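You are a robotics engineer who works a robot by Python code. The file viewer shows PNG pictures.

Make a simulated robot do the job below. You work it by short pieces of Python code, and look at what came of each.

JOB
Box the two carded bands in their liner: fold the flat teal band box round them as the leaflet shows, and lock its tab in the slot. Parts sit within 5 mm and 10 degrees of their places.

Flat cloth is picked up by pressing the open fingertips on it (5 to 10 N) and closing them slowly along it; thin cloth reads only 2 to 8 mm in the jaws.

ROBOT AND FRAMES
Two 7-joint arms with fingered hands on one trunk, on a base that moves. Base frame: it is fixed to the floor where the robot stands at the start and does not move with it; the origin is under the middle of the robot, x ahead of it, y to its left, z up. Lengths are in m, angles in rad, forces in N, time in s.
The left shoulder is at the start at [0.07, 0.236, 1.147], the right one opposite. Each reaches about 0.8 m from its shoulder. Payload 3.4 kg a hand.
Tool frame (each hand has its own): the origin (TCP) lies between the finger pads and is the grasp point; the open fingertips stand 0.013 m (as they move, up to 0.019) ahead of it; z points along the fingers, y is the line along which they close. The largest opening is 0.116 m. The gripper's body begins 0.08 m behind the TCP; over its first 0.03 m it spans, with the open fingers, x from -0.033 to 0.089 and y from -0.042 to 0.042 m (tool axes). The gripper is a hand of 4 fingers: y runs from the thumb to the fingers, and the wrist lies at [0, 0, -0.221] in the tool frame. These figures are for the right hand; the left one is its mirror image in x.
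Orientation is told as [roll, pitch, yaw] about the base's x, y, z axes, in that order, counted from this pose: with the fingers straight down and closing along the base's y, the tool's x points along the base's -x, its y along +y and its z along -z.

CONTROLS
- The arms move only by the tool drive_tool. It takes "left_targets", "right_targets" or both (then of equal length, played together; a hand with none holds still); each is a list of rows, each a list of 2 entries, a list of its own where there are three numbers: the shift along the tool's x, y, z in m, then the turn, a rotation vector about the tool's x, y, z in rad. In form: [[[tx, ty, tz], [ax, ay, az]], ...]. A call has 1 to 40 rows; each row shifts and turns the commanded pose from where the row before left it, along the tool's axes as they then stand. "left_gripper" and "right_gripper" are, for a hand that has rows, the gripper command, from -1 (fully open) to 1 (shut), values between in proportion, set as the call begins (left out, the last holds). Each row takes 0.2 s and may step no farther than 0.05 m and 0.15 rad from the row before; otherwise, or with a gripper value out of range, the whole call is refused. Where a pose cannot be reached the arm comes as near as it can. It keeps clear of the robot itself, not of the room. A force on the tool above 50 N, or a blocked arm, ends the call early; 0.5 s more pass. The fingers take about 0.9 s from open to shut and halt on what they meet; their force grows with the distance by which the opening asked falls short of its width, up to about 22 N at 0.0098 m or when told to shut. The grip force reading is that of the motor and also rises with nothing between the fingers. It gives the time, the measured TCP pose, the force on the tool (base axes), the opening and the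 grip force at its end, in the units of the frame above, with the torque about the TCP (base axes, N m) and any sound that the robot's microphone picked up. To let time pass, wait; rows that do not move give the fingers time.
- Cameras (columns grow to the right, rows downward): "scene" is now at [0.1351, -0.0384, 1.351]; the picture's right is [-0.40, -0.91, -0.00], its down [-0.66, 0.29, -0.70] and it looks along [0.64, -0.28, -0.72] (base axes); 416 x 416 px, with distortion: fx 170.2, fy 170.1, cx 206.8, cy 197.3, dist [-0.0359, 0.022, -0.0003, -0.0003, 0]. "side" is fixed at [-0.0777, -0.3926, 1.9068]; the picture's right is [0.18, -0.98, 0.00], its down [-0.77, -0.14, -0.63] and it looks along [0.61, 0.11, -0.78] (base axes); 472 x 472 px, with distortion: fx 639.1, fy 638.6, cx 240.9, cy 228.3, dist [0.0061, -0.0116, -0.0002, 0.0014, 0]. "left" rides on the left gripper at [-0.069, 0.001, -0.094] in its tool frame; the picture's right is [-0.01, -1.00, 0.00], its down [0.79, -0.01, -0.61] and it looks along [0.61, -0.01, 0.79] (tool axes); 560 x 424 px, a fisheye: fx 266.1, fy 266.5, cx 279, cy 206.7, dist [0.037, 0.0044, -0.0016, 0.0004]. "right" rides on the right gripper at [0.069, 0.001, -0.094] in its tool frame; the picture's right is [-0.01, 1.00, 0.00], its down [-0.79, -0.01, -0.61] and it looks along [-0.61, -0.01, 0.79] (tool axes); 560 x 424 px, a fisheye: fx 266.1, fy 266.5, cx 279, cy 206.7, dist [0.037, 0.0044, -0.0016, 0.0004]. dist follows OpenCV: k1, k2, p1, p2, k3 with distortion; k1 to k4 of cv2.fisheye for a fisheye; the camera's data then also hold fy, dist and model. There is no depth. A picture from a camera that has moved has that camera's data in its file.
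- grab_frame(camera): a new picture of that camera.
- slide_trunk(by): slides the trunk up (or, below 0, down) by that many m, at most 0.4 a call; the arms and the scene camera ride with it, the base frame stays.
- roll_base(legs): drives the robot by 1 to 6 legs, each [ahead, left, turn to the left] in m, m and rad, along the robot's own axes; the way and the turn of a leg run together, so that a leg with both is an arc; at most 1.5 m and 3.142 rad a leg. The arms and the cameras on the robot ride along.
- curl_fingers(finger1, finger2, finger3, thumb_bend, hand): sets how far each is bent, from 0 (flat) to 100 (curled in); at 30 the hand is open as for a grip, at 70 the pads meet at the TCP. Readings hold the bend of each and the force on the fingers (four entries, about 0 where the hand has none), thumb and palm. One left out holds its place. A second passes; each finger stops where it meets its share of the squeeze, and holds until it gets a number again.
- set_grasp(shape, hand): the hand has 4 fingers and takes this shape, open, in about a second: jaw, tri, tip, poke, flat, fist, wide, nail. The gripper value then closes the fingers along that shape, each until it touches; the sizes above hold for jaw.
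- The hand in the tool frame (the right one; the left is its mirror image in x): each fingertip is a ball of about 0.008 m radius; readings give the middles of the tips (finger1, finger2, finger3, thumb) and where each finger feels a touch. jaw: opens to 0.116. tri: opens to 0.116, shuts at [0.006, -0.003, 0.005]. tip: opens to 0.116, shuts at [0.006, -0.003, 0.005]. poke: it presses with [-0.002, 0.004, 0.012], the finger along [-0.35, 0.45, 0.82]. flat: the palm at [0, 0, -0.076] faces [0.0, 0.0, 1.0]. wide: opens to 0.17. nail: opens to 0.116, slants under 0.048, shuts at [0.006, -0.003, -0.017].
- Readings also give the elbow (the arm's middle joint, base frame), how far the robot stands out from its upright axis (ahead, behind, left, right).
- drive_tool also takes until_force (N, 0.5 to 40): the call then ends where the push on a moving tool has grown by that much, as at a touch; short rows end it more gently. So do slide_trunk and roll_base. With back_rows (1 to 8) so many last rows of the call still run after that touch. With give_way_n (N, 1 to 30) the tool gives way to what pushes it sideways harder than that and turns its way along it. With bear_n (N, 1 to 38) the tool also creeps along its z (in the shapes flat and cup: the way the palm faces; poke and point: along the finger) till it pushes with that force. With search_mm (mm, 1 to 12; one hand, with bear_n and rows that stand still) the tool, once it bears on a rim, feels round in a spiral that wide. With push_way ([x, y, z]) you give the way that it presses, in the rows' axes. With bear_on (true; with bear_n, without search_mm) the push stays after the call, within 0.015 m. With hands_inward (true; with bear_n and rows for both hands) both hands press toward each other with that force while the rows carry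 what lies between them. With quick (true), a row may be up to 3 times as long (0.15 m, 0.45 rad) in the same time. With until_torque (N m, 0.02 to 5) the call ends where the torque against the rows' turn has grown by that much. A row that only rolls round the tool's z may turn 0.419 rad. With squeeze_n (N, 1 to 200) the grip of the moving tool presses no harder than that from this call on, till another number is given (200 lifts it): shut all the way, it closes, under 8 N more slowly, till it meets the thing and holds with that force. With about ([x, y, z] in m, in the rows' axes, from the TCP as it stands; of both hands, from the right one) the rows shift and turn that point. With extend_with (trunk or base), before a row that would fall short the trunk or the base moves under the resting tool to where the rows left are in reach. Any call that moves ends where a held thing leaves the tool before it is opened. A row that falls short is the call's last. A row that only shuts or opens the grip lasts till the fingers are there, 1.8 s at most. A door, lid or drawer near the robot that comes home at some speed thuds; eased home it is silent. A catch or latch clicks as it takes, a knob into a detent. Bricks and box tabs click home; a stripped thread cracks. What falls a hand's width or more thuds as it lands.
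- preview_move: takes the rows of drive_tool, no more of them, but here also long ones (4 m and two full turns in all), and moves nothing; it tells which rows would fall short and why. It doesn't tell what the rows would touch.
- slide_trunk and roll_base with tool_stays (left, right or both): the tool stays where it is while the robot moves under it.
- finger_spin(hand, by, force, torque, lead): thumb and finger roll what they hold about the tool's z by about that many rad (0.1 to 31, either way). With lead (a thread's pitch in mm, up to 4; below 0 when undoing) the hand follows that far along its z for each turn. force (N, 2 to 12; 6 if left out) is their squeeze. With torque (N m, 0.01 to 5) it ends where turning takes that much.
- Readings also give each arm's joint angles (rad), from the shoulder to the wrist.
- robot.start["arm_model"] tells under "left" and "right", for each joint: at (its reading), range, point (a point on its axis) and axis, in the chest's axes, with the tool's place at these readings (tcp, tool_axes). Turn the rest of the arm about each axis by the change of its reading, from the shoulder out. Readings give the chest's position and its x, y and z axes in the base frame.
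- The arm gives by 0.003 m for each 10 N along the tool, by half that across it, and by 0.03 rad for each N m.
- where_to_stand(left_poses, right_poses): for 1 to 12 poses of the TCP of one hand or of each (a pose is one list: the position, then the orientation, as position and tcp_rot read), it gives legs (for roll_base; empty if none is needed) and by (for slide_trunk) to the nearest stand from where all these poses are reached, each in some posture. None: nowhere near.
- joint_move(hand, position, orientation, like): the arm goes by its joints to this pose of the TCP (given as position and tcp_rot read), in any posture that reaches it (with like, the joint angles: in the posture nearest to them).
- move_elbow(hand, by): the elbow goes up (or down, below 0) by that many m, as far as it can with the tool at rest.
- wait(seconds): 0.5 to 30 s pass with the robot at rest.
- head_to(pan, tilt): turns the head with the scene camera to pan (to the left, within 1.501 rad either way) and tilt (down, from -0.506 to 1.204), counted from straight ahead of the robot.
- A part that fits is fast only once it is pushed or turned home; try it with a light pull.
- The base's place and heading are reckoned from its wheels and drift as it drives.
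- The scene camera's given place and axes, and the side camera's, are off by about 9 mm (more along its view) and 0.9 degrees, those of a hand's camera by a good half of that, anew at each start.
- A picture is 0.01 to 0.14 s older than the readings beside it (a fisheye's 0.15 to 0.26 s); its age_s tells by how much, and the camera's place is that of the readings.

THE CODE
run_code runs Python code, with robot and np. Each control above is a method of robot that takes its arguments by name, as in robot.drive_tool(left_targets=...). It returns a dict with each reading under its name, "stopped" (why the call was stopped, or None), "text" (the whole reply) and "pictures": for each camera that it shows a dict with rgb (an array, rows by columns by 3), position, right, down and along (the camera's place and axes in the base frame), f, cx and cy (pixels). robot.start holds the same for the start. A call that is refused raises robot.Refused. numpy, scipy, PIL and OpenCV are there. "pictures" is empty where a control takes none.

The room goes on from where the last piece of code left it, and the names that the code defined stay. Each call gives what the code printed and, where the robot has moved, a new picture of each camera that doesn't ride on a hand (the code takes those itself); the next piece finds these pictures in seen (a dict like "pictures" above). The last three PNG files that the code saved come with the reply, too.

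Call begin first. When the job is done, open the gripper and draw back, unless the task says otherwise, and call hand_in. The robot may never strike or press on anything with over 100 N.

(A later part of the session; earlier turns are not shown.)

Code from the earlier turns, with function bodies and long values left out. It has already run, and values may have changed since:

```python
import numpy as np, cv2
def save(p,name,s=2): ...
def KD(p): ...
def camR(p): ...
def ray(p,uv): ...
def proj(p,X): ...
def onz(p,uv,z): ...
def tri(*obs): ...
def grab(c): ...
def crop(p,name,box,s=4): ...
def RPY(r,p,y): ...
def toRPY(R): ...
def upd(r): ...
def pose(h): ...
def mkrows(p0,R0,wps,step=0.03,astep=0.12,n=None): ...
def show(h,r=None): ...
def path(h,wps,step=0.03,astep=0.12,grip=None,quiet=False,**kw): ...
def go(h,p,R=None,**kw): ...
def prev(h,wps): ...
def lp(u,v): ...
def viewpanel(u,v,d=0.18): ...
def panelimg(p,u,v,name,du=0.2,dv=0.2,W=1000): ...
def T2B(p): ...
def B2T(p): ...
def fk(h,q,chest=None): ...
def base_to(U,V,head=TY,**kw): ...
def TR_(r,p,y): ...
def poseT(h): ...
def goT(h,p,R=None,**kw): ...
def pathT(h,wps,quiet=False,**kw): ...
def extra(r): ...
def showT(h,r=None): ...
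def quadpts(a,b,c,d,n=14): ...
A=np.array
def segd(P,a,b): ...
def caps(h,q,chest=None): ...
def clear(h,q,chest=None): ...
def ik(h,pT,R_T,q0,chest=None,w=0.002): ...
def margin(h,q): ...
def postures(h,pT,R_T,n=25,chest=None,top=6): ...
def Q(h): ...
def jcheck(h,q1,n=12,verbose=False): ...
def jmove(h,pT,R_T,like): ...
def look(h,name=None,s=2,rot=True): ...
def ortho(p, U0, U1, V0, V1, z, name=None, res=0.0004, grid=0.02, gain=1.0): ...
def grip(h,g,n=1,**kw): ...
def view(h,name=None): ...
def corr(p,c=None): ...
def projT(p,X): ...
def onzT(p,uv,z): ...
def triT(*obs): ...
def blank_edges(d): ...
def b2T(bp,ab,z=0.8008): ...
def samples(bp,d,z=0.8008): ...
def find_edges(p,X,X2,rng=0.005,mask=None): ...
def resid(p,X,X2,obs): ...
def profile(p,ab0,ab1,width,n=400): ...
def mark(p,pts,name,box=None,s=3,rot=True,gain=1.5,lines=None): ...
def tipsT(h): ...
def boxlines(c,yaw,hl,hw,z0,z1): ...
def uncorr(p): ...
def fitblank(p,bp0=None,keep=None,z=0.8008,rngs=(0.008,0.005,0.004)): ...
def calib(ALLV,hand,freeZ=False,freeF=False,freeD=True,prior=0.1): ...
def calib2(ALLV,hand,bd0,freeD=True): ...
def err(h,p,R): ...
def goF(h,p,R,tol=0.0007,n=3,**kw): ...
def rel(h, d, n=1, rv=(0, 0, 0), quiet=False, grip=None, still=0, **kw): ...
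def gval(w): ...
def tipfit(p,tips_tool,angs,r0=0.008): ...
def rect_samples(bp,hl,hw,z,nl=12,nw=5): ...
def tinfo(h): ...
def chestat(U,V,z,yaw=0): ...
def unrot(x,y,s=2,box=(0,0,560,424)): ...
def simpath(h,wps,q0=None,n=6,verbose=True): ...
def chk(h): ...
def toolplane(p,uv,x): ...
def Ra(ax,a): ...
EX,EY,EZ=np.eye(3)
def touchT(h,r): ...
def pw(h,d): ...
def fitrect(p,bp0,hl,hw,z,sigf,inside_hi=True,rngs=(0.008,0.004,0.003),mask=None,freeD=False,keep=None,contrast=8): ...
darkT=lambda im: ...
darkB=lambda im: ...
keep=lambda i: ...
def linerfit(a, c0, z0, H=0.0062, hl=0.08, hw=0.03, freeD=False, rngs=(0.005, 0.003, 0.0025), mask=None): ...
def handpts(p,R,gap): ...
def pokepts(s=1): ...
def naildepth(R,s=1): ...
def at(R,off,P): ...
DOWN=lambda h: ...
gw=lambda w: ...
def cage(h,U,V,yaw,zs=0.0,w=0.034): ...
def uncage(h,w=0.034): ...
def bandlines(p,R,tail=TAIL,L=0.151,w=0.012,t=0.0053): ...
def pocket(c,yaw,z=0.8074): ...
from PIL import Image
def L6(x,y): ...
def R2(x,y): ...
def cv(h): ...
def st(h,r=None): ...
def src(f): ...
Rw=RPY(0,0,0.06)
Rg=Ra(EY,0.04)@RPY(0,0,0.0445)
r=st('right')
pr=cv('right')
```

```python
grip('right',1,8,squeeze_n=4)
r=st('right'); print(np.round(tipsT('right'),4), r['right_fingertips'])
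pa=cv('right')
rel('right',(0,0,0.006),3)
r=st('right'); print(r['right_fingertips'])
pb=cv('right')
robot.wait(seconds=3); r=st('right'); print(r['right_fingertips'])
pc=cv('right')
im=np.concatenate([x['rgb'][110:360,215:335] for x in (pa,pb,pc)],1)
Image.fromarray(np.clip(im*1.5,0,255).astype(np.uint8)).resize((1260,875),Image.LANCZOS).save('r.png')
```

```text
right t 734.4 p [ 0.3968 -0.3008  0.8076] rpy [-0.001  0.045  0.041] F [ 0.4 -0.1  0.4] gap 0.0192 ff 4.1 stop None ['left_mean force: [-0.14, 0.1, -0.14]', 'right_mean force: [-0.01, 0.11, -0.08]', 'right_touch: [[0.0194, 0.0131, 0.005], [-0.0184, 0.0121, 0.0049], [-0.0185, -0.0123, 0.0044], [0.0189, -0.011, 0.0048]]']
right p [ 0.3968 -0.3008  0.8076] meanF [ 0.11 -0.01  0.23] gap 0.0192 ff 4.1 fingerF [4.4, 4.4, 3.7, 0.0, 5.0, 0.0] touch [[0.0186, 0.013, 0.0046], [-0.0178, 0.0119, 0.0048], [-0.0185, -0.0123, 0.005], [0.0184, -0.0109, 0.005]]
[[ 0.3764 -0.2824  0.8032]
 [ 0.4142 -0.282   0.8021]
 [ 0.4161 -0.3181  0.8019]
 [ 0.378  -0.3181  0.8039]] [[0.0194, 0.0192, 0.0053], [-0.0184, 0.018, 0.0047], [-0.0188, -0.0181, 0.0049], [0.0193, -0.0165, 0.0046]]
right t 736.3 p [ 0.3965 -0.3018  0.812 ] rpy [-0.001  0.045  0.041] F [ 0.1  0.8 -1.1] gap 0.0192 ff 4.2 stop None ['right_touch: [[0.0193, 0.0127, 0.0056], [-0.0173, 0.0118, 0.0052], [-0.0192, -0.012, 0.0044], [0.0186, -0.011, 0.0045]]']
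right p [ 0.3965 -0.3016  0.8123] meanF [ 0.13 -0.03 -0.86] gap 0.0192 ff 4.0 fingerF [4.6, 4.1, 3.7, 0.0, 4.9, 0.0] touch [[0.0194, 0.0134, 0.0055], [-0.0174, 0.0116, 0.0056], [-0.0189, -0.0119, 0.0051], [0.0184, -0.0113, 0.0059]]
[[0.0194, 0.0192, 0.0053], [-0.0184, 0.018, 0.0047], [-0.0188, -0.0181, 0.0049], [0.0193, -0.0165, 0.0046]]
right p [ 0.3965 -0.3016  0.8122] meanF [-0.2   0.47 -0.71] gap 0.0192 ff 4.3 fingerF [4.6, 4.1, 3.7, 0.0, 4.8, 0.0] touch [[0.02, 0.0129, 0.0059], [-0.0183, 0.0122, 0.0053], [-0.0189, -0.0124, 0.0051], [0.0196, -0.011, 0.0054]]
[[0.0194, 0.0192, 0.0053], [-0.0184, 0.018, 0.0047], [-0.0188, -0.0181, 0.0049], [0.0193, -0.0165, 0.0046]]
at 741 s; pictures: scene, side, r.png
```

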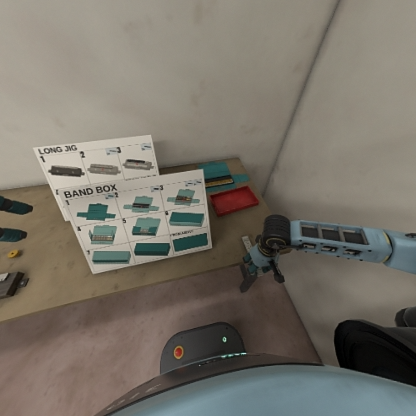

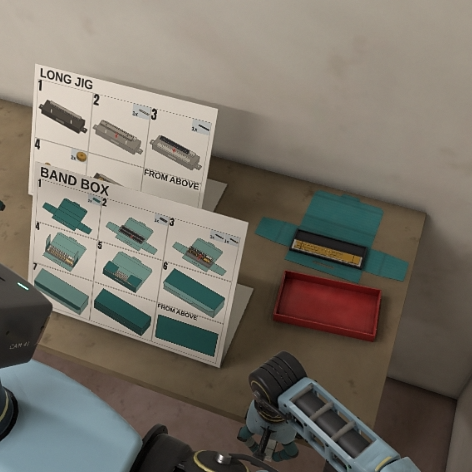

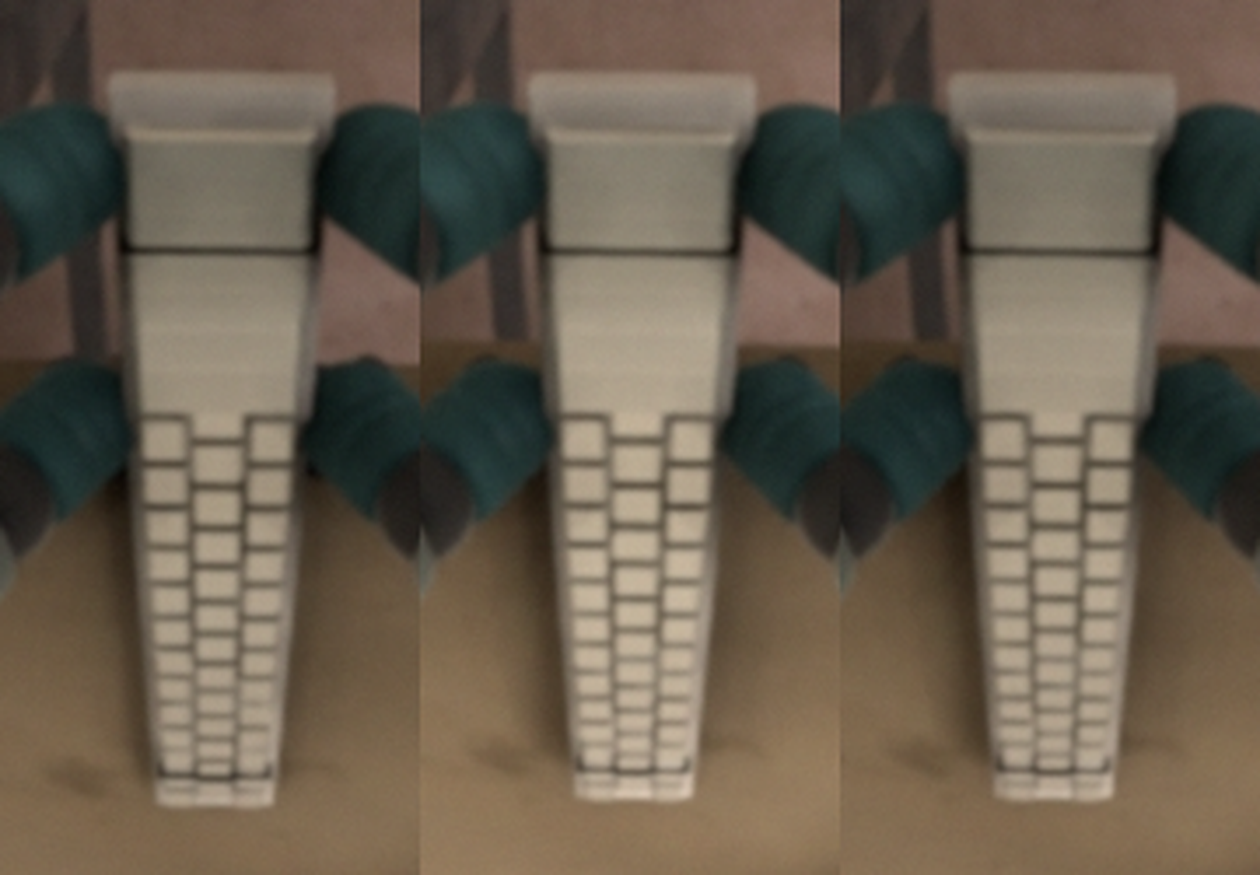

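```python
def Rband(yaw): return Ra(EZ,yaw-0.0445)@Rg
pathT('right',[(A([0.44,-0.31,0.822]),Rband(0.15)),(A([0.49,-0.335,0.835]),Rband(0.8)),(A([0.52,-0.335,0.868]),Rband(np.pi/2+0.04))],step=0.012,astep=0.07)
r=st('right'); print(r['right_fingertips'])
pd=cv('right')
im=np.concatenate([x['rgb'][110:360,215:335] for x in (pa,pc,pd)],1)
Image.fromarray(np.clip(im*1.5,0,255).astype(np.uint8)).resize((1260,875),Image.LANCZOS).save('r.png')
```

```text
right t 747.0 p [ 0.519  -0.3362  0.871 ] rpy [0.007 0.037 1.614] F [-0.   0.6 -0.4] gap 0.0195 ff 4.1 stop None ['right_touch: [[0.0192, 0.0133, 0.0054], [-0.0192, 0.0122, 0.0052], [-0.0193, -0.0116, 0.0045], [0.0184, -0.0115, 0.0054]]']
right p [ 0.519  -0.3361  0.8711] meanF [-0.25  0.33 -0.39] gap 0.0195 ff 4.2 fingerF [4.4, 4.3, 4.4, 0.1, 4.3, 0.1] touch [[0.0188, 0.0127, 0.0051], [-0.019, 0.012, 0.005], [-0.0187, -0.012, 0.0043], [0.019, -0.0113, 0.0046]]
[[0.0194, 0.0192, 0.0053], [-0.0184, 0.018, 0.0047], [-0.0194, -0.0186, 0.0043], [0.0193, -0.0165, 0.0046]]
at 748 s; pictures: scene, side, r.png
```

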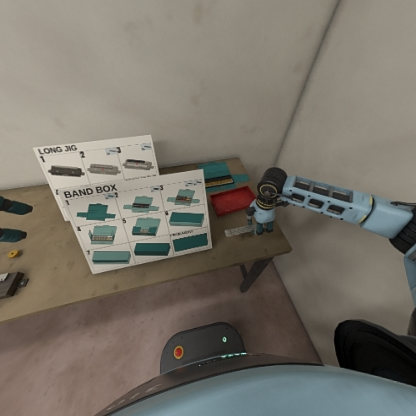

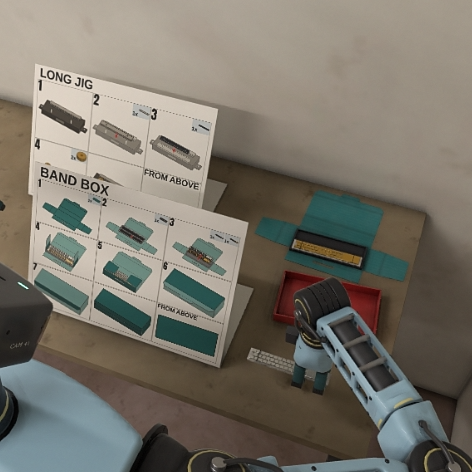

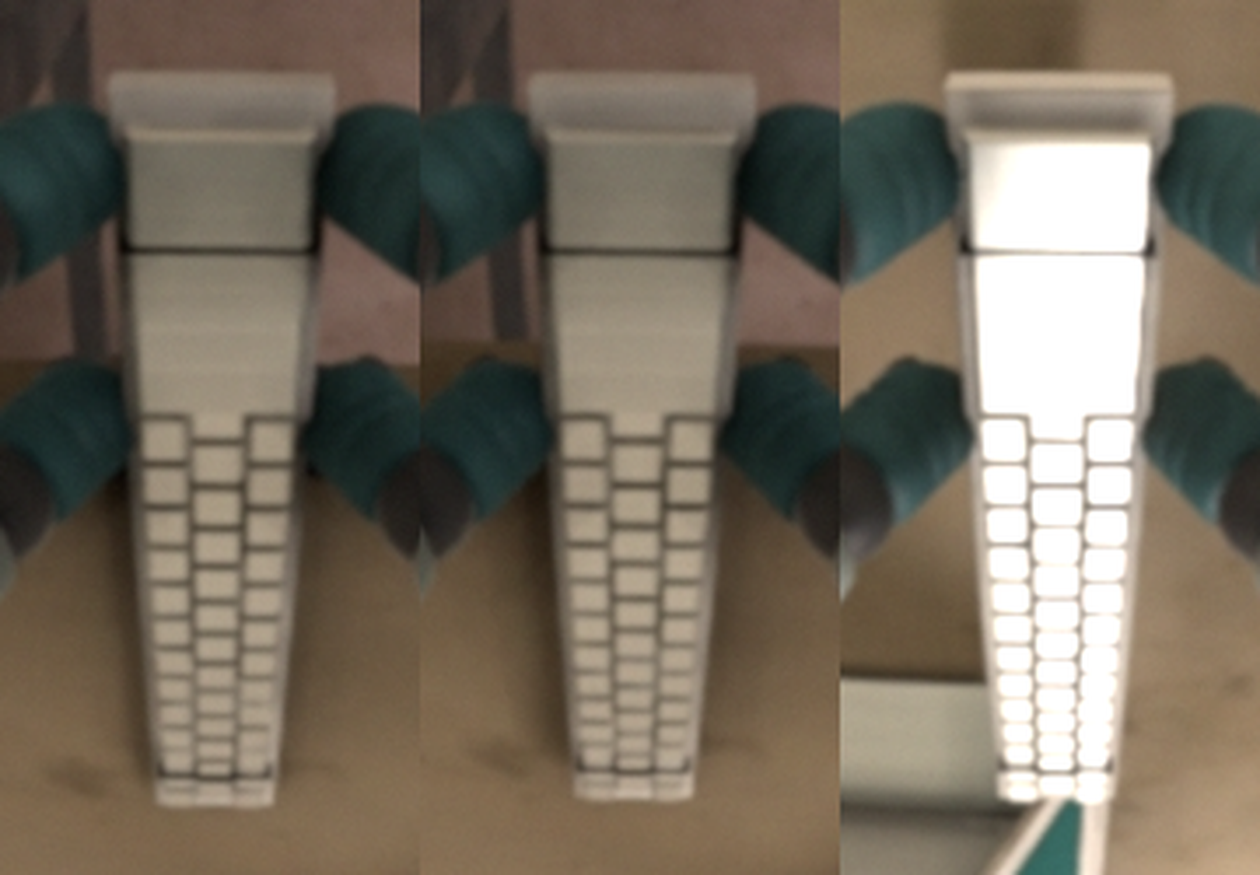

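```python
r=base_to(0.41,-0.095)
r=st('right'); print(r['right_fingertips'])
pd=cv('right')
Image.fromarray(pd['rgb']).resize((1120,848),Image.LANCZOS).save('r.png')
print(fitblank(pd,A([0.851,-0.277,-0.013])))
ortho(pd,0.77,0.95,-0.42,-0.17,0.8074,'o2.png',res=0.00025,gain=2.0)
```

```text
base [ 0.4099 -0.0967] -0.182 None [0.487, 0.263, 0.562, 0.533]
right p [ 0.843  -0.3676  0.8711] meanF [ 0.05  0.03 -1.37] gap 0.0195 ff 3.9 fingerF [4.4, 4.4, 4.4, 0.0, 4.3, 0.0] touch [[0.0188, 0.0126, 0.0047], [-0.0184, 0.0118, 0.0052], [-0.0196, -0.012, 0.0045], [0.0193, -0.0112, 0.005]]
[[0.0194, 0.0192, 0.0053], [-0.0184, 0.018, 0.0047], [-0.0194, -0.0186, 0.0043], [0.0193, -0.0165, 0.0046]]
(array([ 0.853 , -0.2735, -0.0077]), 32, 0.00047)
at 752 s; pictures: scene, side, r.png, o2.png
```

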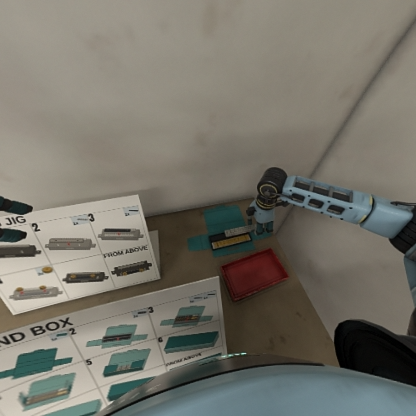

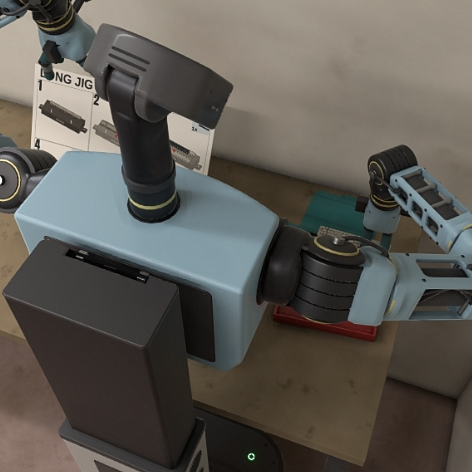

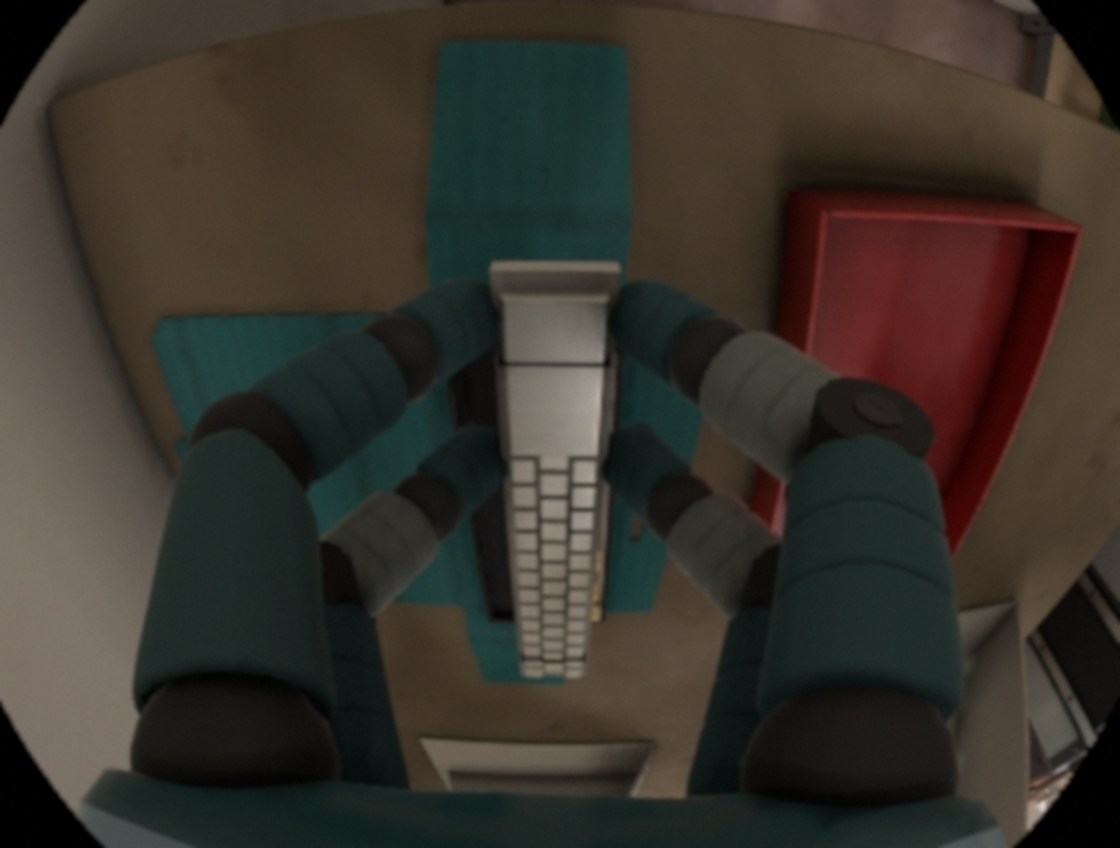

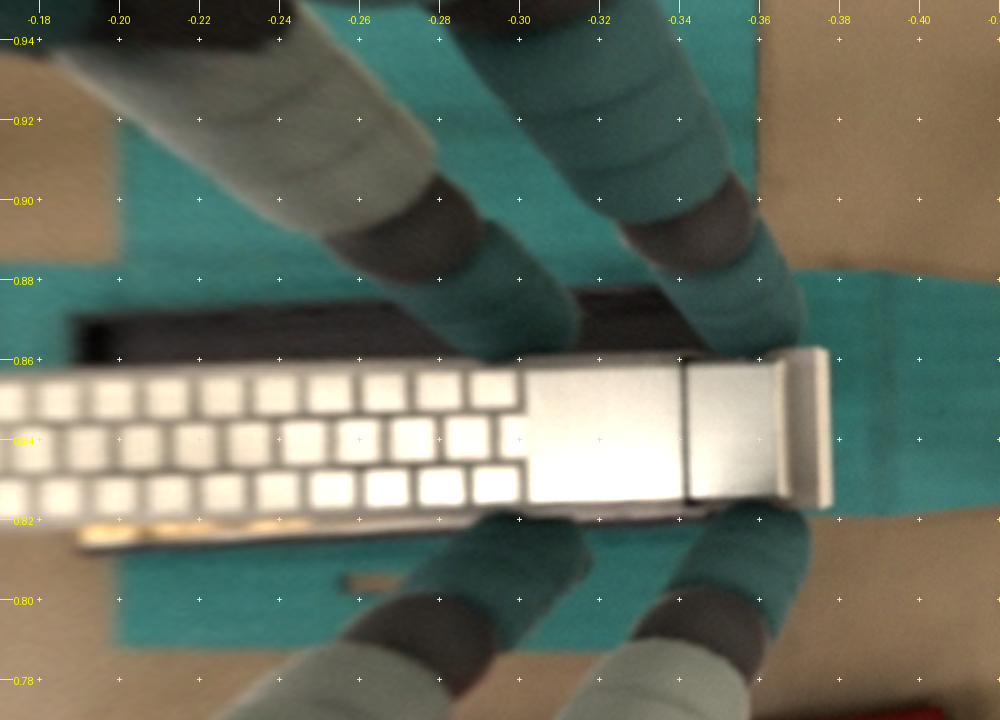

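```python
Rw2=Ra(EX,-0.04)@Rband(np.pi/2+0.055)
goF('right',A([0.866,-0.381,0.826]),Rw2,step=0.006,astep=0.03,until_force=4)
r=st('right'); print(r['right_fingertips'], np.round(tipsT('right'),4))
pd=cv('right')
Image.fromarray(pd['rgb']).resize((1120,848),Image.LANCZOS).save('r.png')
ortho(pd,0.80,0.91,-0.42,-0.17,0.8074,'o2.png',res=0.00022,gain=2.0)
ortho(pd,0.80,0.91,-0.42,-0.17,0.8185,'o.png',res=0.00022,gain=1.0)
```

```text
right t 756.4 p [ 0.8652 -0.3811  0.8255] rpy [0.006 0.085 1.631] F [ 0.3  0.3 -0.5] gap 0.0195 ff 3.9 stop None ['right_touch: [[0.019, 0.0131, 0.0058], [-0.0186, 0.0117, 0.0045], [-0.019, -0.012, 0.0042], [0.0186, -0.0118, 0.005]]']
right p [ 0.8653 -0.381   0.8257] meanF [-0.13  0.02 -0.69] gap 0.0195 ff 3.7 fingerF [4.3, 4.3, 4.3, 0.0, 4.3, 0.0] touch [[0.0193, 0.0128, 0.0047], [-0.0186, 0.0118, 0.0055], [-0.019, -0.0122, 0.0038], [0.019, -0.0103, 0.0039]]
[[0.0194, 0.0192, 0.0053], [-0.0184, 0.018, 0.0047], [-0.0194, -0.0186, 0.0043], [0.0193, -0.0165, 0.0046]] [[ 0.8473 -0.4019  0.8222]
 [ 0.8462 -0.3642  0.8195]
 [ 0.8827 -0.361   0.8197]
 [ 0.8829 -0.3996  0.8227]]
at 757 s; pictures: scene, side, r.png, o2.png, o.png
```

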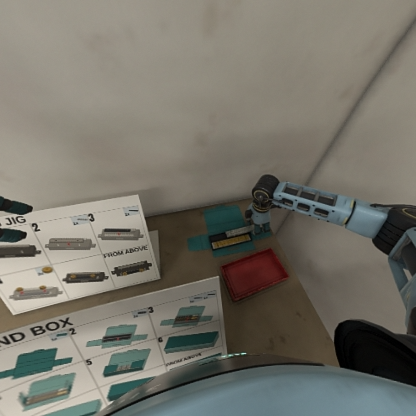

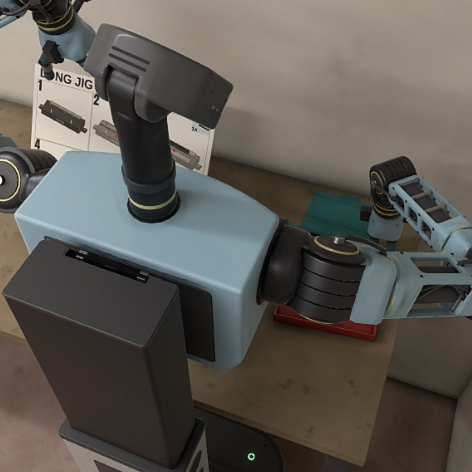

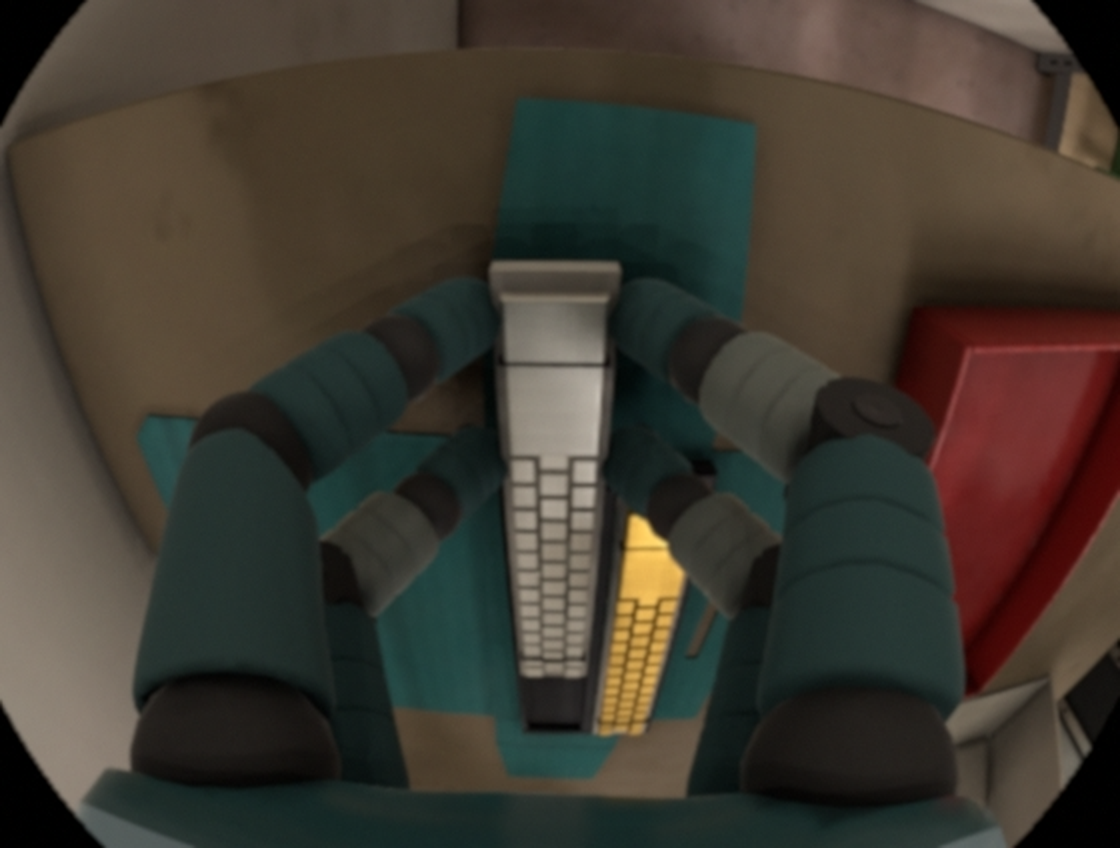

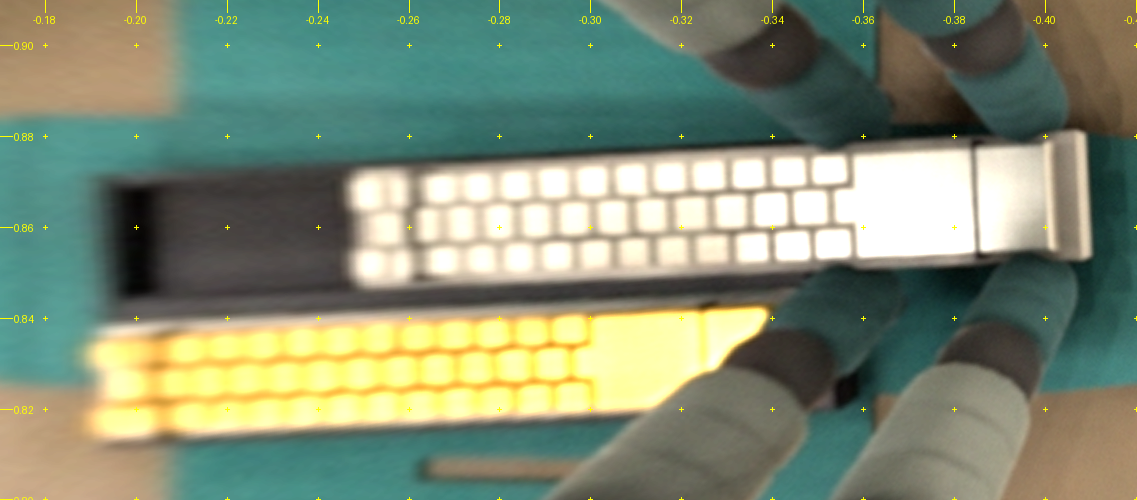

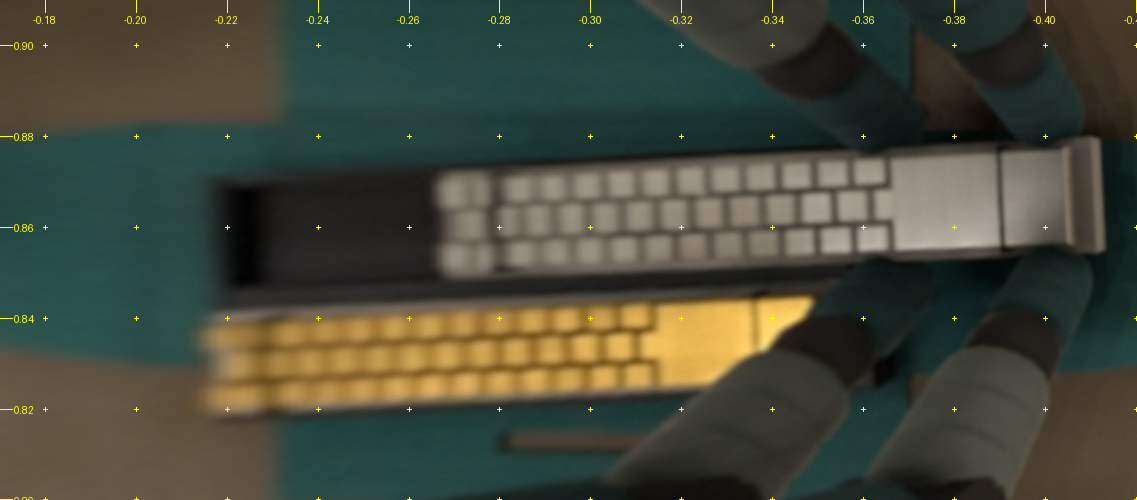

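```python
rel('right',(0,0,-0.005),5,until_force=1.5)
r=st('right'); print(np.round(tipsT('right'),4))
pd=cv('right')
ortho(pd,0.80,0.91,-0.42,-0.17,0.8074,'o2.png',res=0.00022,gain=1.6)
```

```text
right t 758.8 p [ 0.8657 -0.38    0.8205] rpy [0.006 0.085 1.631] F [-0.2  0.3  0. ] gap 0.0195 ff 3.7 stop None ['right_touch: [[0.0188, 0.0126, 0.0053], [-0.019, 0.0127, 0.0051], [-0.0181, -0.0122, 0.0038], [0.0188, -0.0114, 0.0048]]']
right p [ 0.8657 -0.38    0.8204] meanF [ 0.06 -0.32 -0.73] gap 0.0195 ff 4.2 fingerF [4.3, 4.3, 4.3, 0.0, 4.2, 0.0] touch [[0.0182, 0.0129, 0.0048], [-0.0192, 0.0119, 0.0048], [-0.0183, -0.0126, 0.0041], [0.0189, -0.0108, 0.0052]]
[[ 0.8477 -0.4009  0.8169]
 [ 0.8467 -0.3632  0.8142]
 [ 0.8831 -0.36    0.8144]
 [ 0.8834 -0.3986  0.8174]]
at 760 s; pictures: scene, side, o2.png
```

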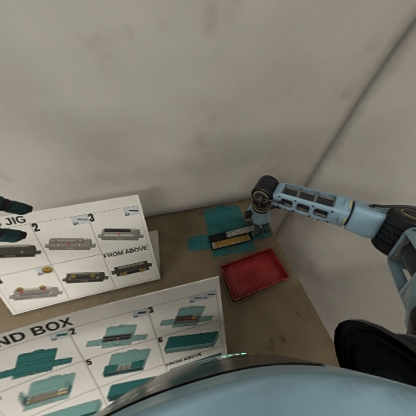

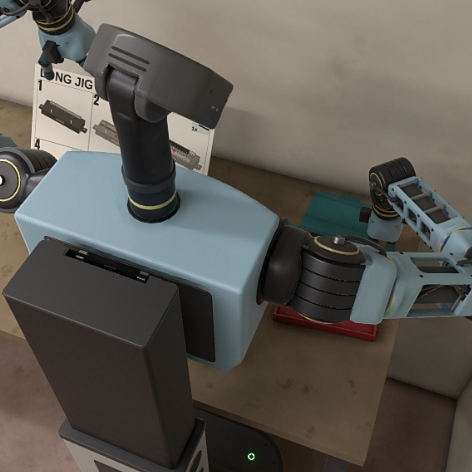

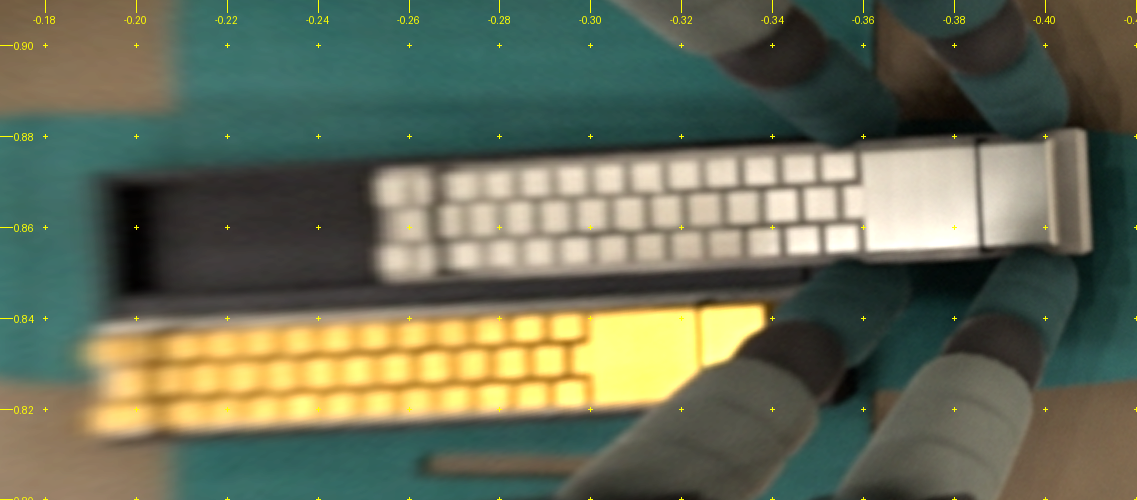

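```python
rel('right',(0,0,-0.003),4,until_force=1.5)
r=st('right'); print(np.round(tipsT('right'),4))
grip('right',gval(0.034),3,squeeze_n=200)
rel('right',(0,0,0.025),4)
goT('right',A([0.866,-0.405,0.85]),RPY(0,0,np.pi/2+0.05),grip=gval(0.04))
r=st('right')
pd=cv('right')
Image.fromarray(pd['rgb']).resize((1120,848),Image.LANCZOS).save('r.png')
ortho(pd,0.80,0.91,-0.43,-0.17,0.8074,'o2.png',res=0.00022,gain=1.6)
```

```text
right t 760.8 p [ 0.8661 -0.3808  0.8194] rpy [0.005 0.085 1.631] F [ 0.1  0.9 -0.6] gap 0.0195 ff 4.1 stop None ['right_touch: [[0.0192, 0.0128, 0.0045], [-0.019, 0.0121, 0.0041], [-0.0198, -0.0128, 0.0052], [0.0191, -0.0108, 0.0052]]']
right p [ 0.8665 -0.3802  0.818 ] meanF [ 0.17  0.09 -0.87] gap 0.0195 ff 3.6 fingerF [4.3, 4.7, 4.4, 0.1, 4.3, 0.1] touch [[0.0191, 0.0126, 0.0052], [-0.0187, 0.0122, 0.0044], [-0.0193, -0.0121, 0.0046], [0.0192, -0.0111, 0.0046]]
[[ 0.8485 -0.4011  0.8145]
 [ 0.8474 -0.3634  0.8119]
 [ 0.8839 -0.3601  0.812 ]
 [ 0.8841 -0.3988  0.815 ]]
right t 762.6 p [ 0.8666 -0.3787  0.8191] rpy [0.005 0.085 1.631] F [-0.9 -0.1  0.3] gap 0.033 ff 0.0 stop None ['left_mean force: [-0.03, 0.1, -0.25]', 'right_mean force: [0.02, -0.22, -0.1]']
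right t 763.9 p [ 0.8679 -0.3818  0.8445] rpy [0.005 0.085 1.631] F [-0.1 -0.1 -0.1] gap 0.0328 ff 0.1 stop None []
right t 764.7 p [ 0.8652 -0.4025  0.8491] rpy [ 0.002 -0.003  1.615] F [ 0.  -0.2  0.5] gap 0.0387 ff 0.1 stop None []
right p [ 0.8654 -0.4029  0.8496] meanF [ 0.08 -0.34 -0.4 ] gap 0.0387 ff 0.2 fingerF [0.2, 0.0, 0.1, 0.0, 0.0, 0.0] touch None
at 766 s; pictures: scene, side, r.png, o2.png
```

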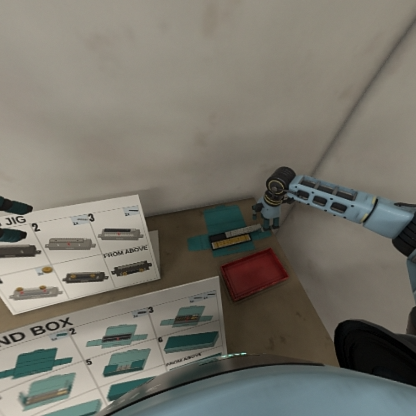

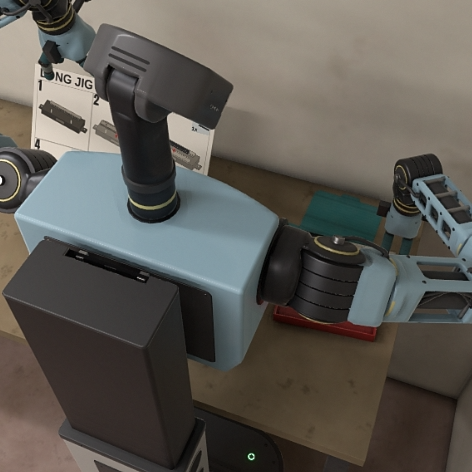

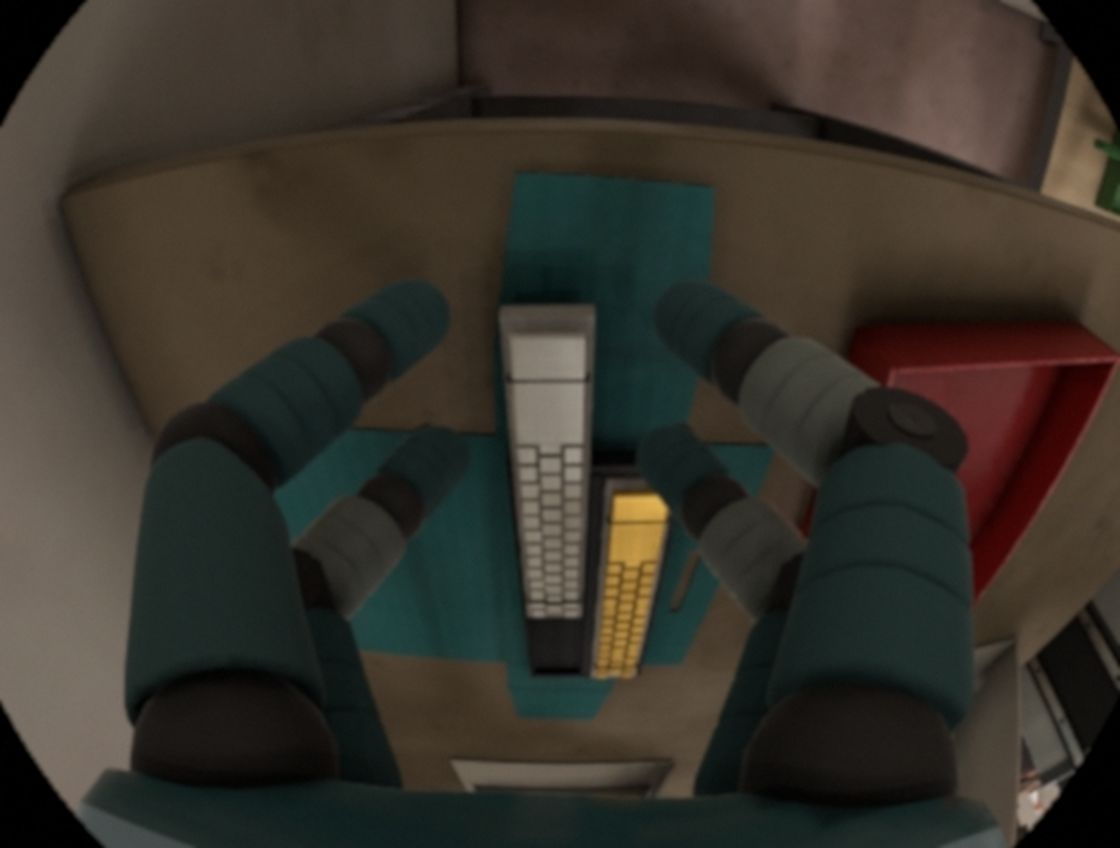

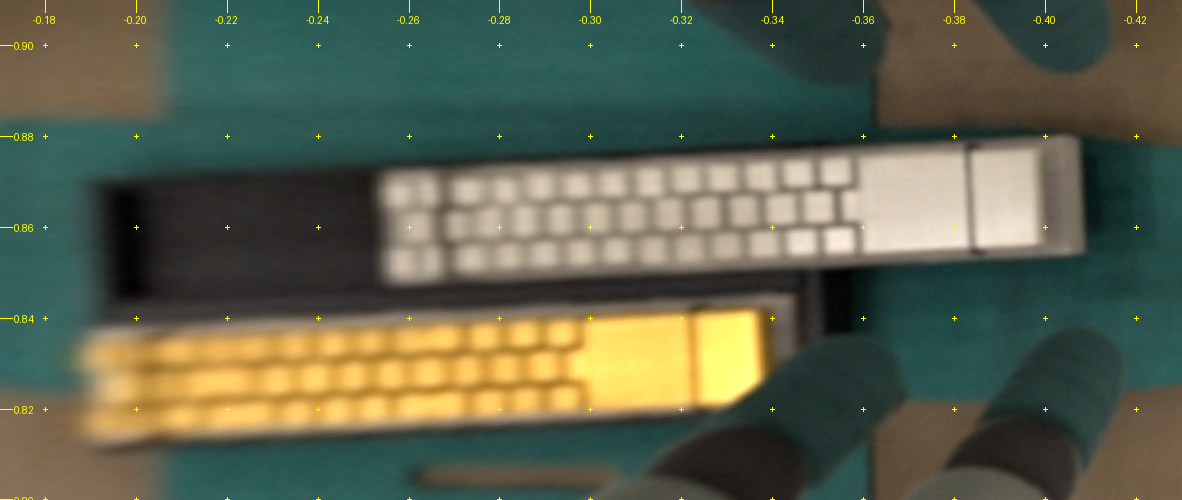

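```python
Rp=RPY(0,0,np.pi/2+0.05)
goT('right',A([0.8686,-0.444,0.84]),Rp,grip=gval(0.003))
grip('right',gval(0.003),5)
goF('right',A([0.8686,-0.444,0.8235]),Rp,step=0.004,until_force=3)
print(np.round(tipsT('right'),4))
goT('right',A([0.8658,-0.385,0.824]),Rp,step=0.003,until_force=3)
r=st('right'); print(np.round(tipsT('right'),4))
pr=cv('right')
Image.fromarray(pr['rgb']).resize((1120,848),Image.LANCZOS).save('r.png')
ortho(pr,0.80,0.91,-0.42,-0.17,0.8074,'o2.png',res=0.00022,gain=1.6)
```

```text
right t 766.7 p [ 0.8664 -0.4441  0.8399] rpy [-0.006  0.001  1.622] F [-0.7 -0.3 -0.8] gap 0.0119 ff 0.1 stop None []
right t 768.0 p [ 0.8662 -0.4441  0.8399] rpy [-0.006  0.003  1.621] F [-0.1 -0.8 -0.5] gap 0.0041 ff 0.0 stop None ['left_mean force: [-0.11, -0.28, 0.2]', 'right_mean force: [-0.07, -0.16, 0.14]']
right t 771.1 p [ 0.8677 -0.4463  0.8236] rpy [-0.002  0.002  1.623] F [-0.4 -0.8 -0.8] gap 0.0041 ff 0.1 stop None []
[[ 0.8583 -0.4656  0.8183]
 [ 0.8566 -0.4278  0.8178]
 [ 0.8764 -0.4264  0.8182]
 [ 0.8797 -0.465   0.8193]]
right t 776.0 p [ 0.8674 -0.3816  0.8246] rpy [-0.003 -0.006  1.618] F [-1.2 -0.9  1.3] gap 0.0051 ff 0.1 stop None []
right p [ 0.8673 -0.3814  0.8249] meanF [-0.15 -0.25  0.58] gap 0.0041 ff 0.0 fingerF [0.1, 0.6, 0.1, 0.1, 0.1, 0.0] touch [None, [-0.0244, 0.0093, 0.0101], None, None]
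[[ 0.8578 -0.4007  0.8195]
 [ 0.8576 -0.3627  0.8201]
 [ 0.8761 -0.3616  0.8196]
 [ 0.8792 -0.4002  0.8204]]
at 777 s; pictures: scene, side, r.png, o2.png
```

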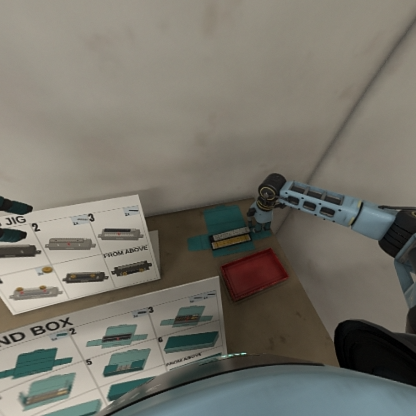

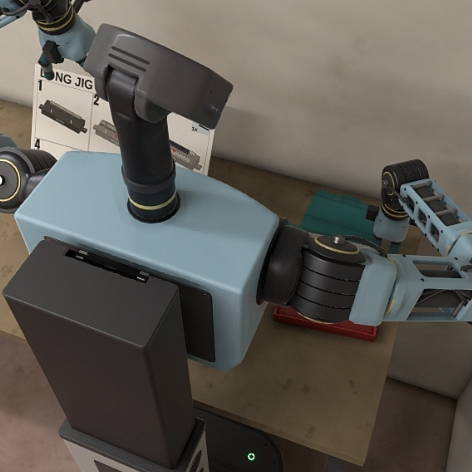

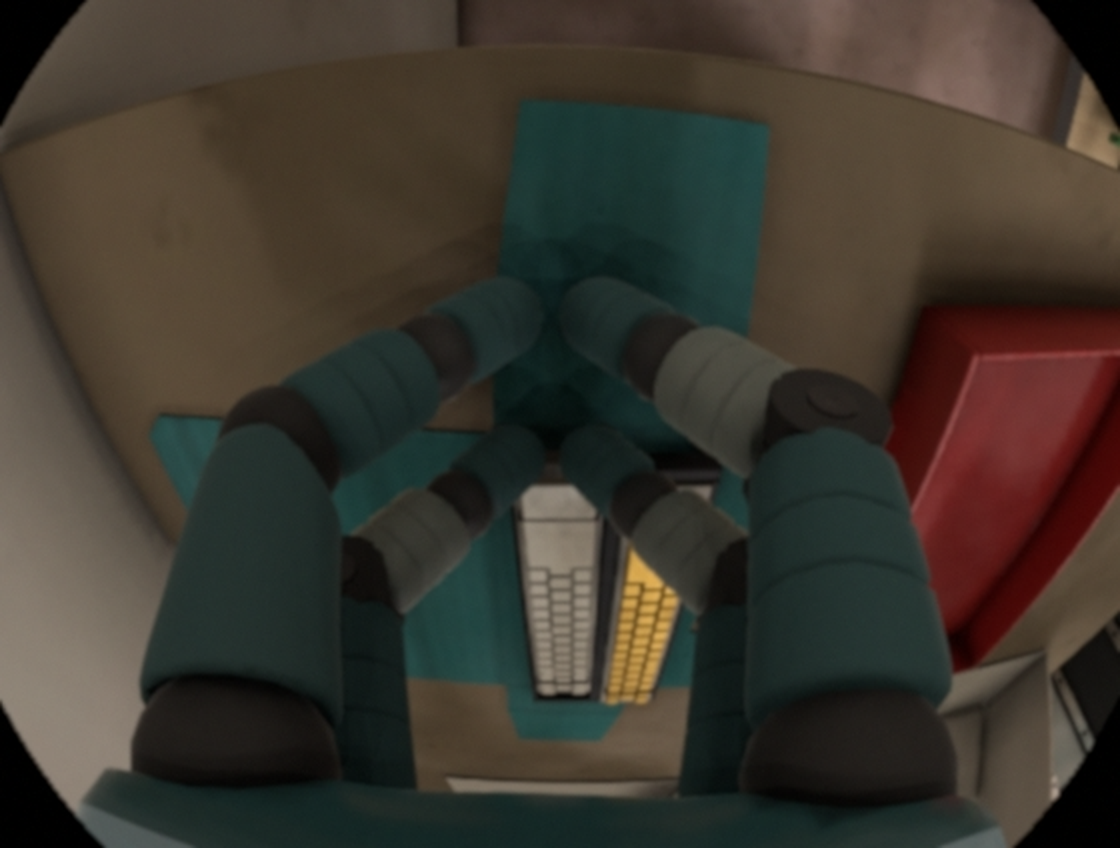

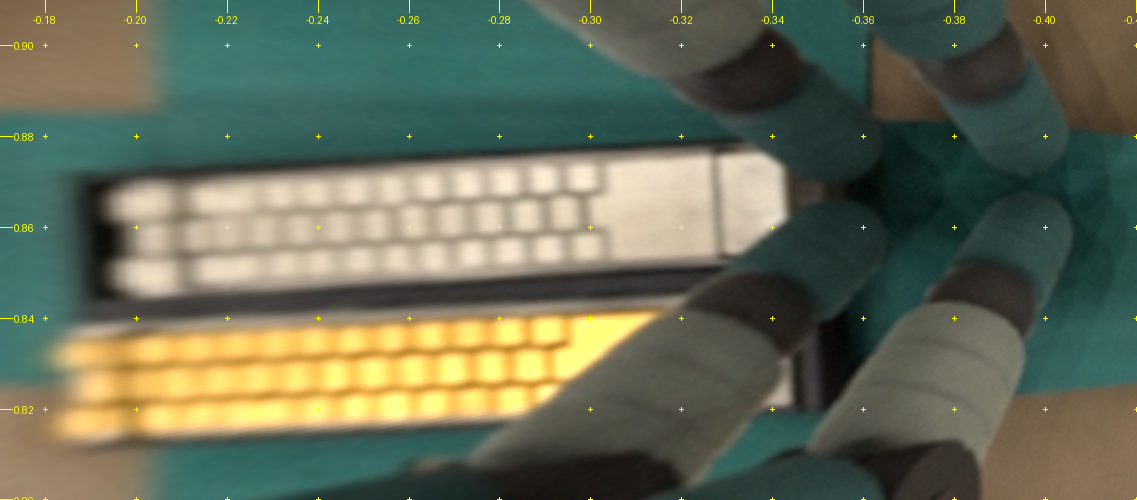

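```python
rel('right',(-0.0015,0.0135,-0.001),9,until_force=2.5)
r=st('right'); print(np.round(tipsT('right'),4))
rel('right',(0,-0.004,0.005),2)
goT('right',A([0.852,-0.30,0.875]),RPY(0,0,np.pi/2),grip=-1)
r=st('right')
pr=cv('right')
print(fitblank(pr,A([0.853,-0.2735,-0.008])))
Image.fromarray(pr['rgb']).resize((1120,848),Image.LANCZOS).save('r.png')
ortho(pr,0.78,0.92,-0.39,-0.16,0.8074,'o2.png',res=0.0002,gain=1.6)
```

```text
right t 779.2 p [ 0.8663 -0.3706  0.8231] rpy [-0.003 -0.006  1.618] F [-0.1  0.8  0. ] gap 0.0046 ff 0.0 stop None []
right p [ 0.8661 -0.3707  0.8233] meanF [ 0.15 -0.31 -0.27] gap 0.0046 ff 0.1 fingerF [0.0, 0.0, 0.0, 0.0, 0.0, 0.0] touch None
[[ 0.8567 -0.3899  0.8179]
 [ 0.8556 -0.3521  0.8184]
 [ 0.8749 -0.3508  0.818 ]
 [ 0.8781 -0.3894  0.8188]]
right t 780.6 p [ 0.8662 -0.374   0.8286] rpy [-0.003 -0.006  1.616] F [ 0.6 -0.6  0.2] gap 0.0046 ff 0.1 stop None []
right t 781.7 p [ 0.8535 -0.296   0.8753] rpy [ 0.004 -0.005  1.573] F [0.2 0.2 0.2] gap 0.1157 ff 0.1 stop None []
right p [ 0.8536 -0.296   0.8751] meanF [-0.27  0.09 -0.24] gap 0.1157 ff 0.0 fingerF [0.0, 0.1, 0.1, 0.0, 0.0, 0.0] touch None
(array([ 0.853 , -0.275 , -0.0094]), 62, 0.0002)
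at 783 s; pictures: scene, side, r.png, o2.png
```

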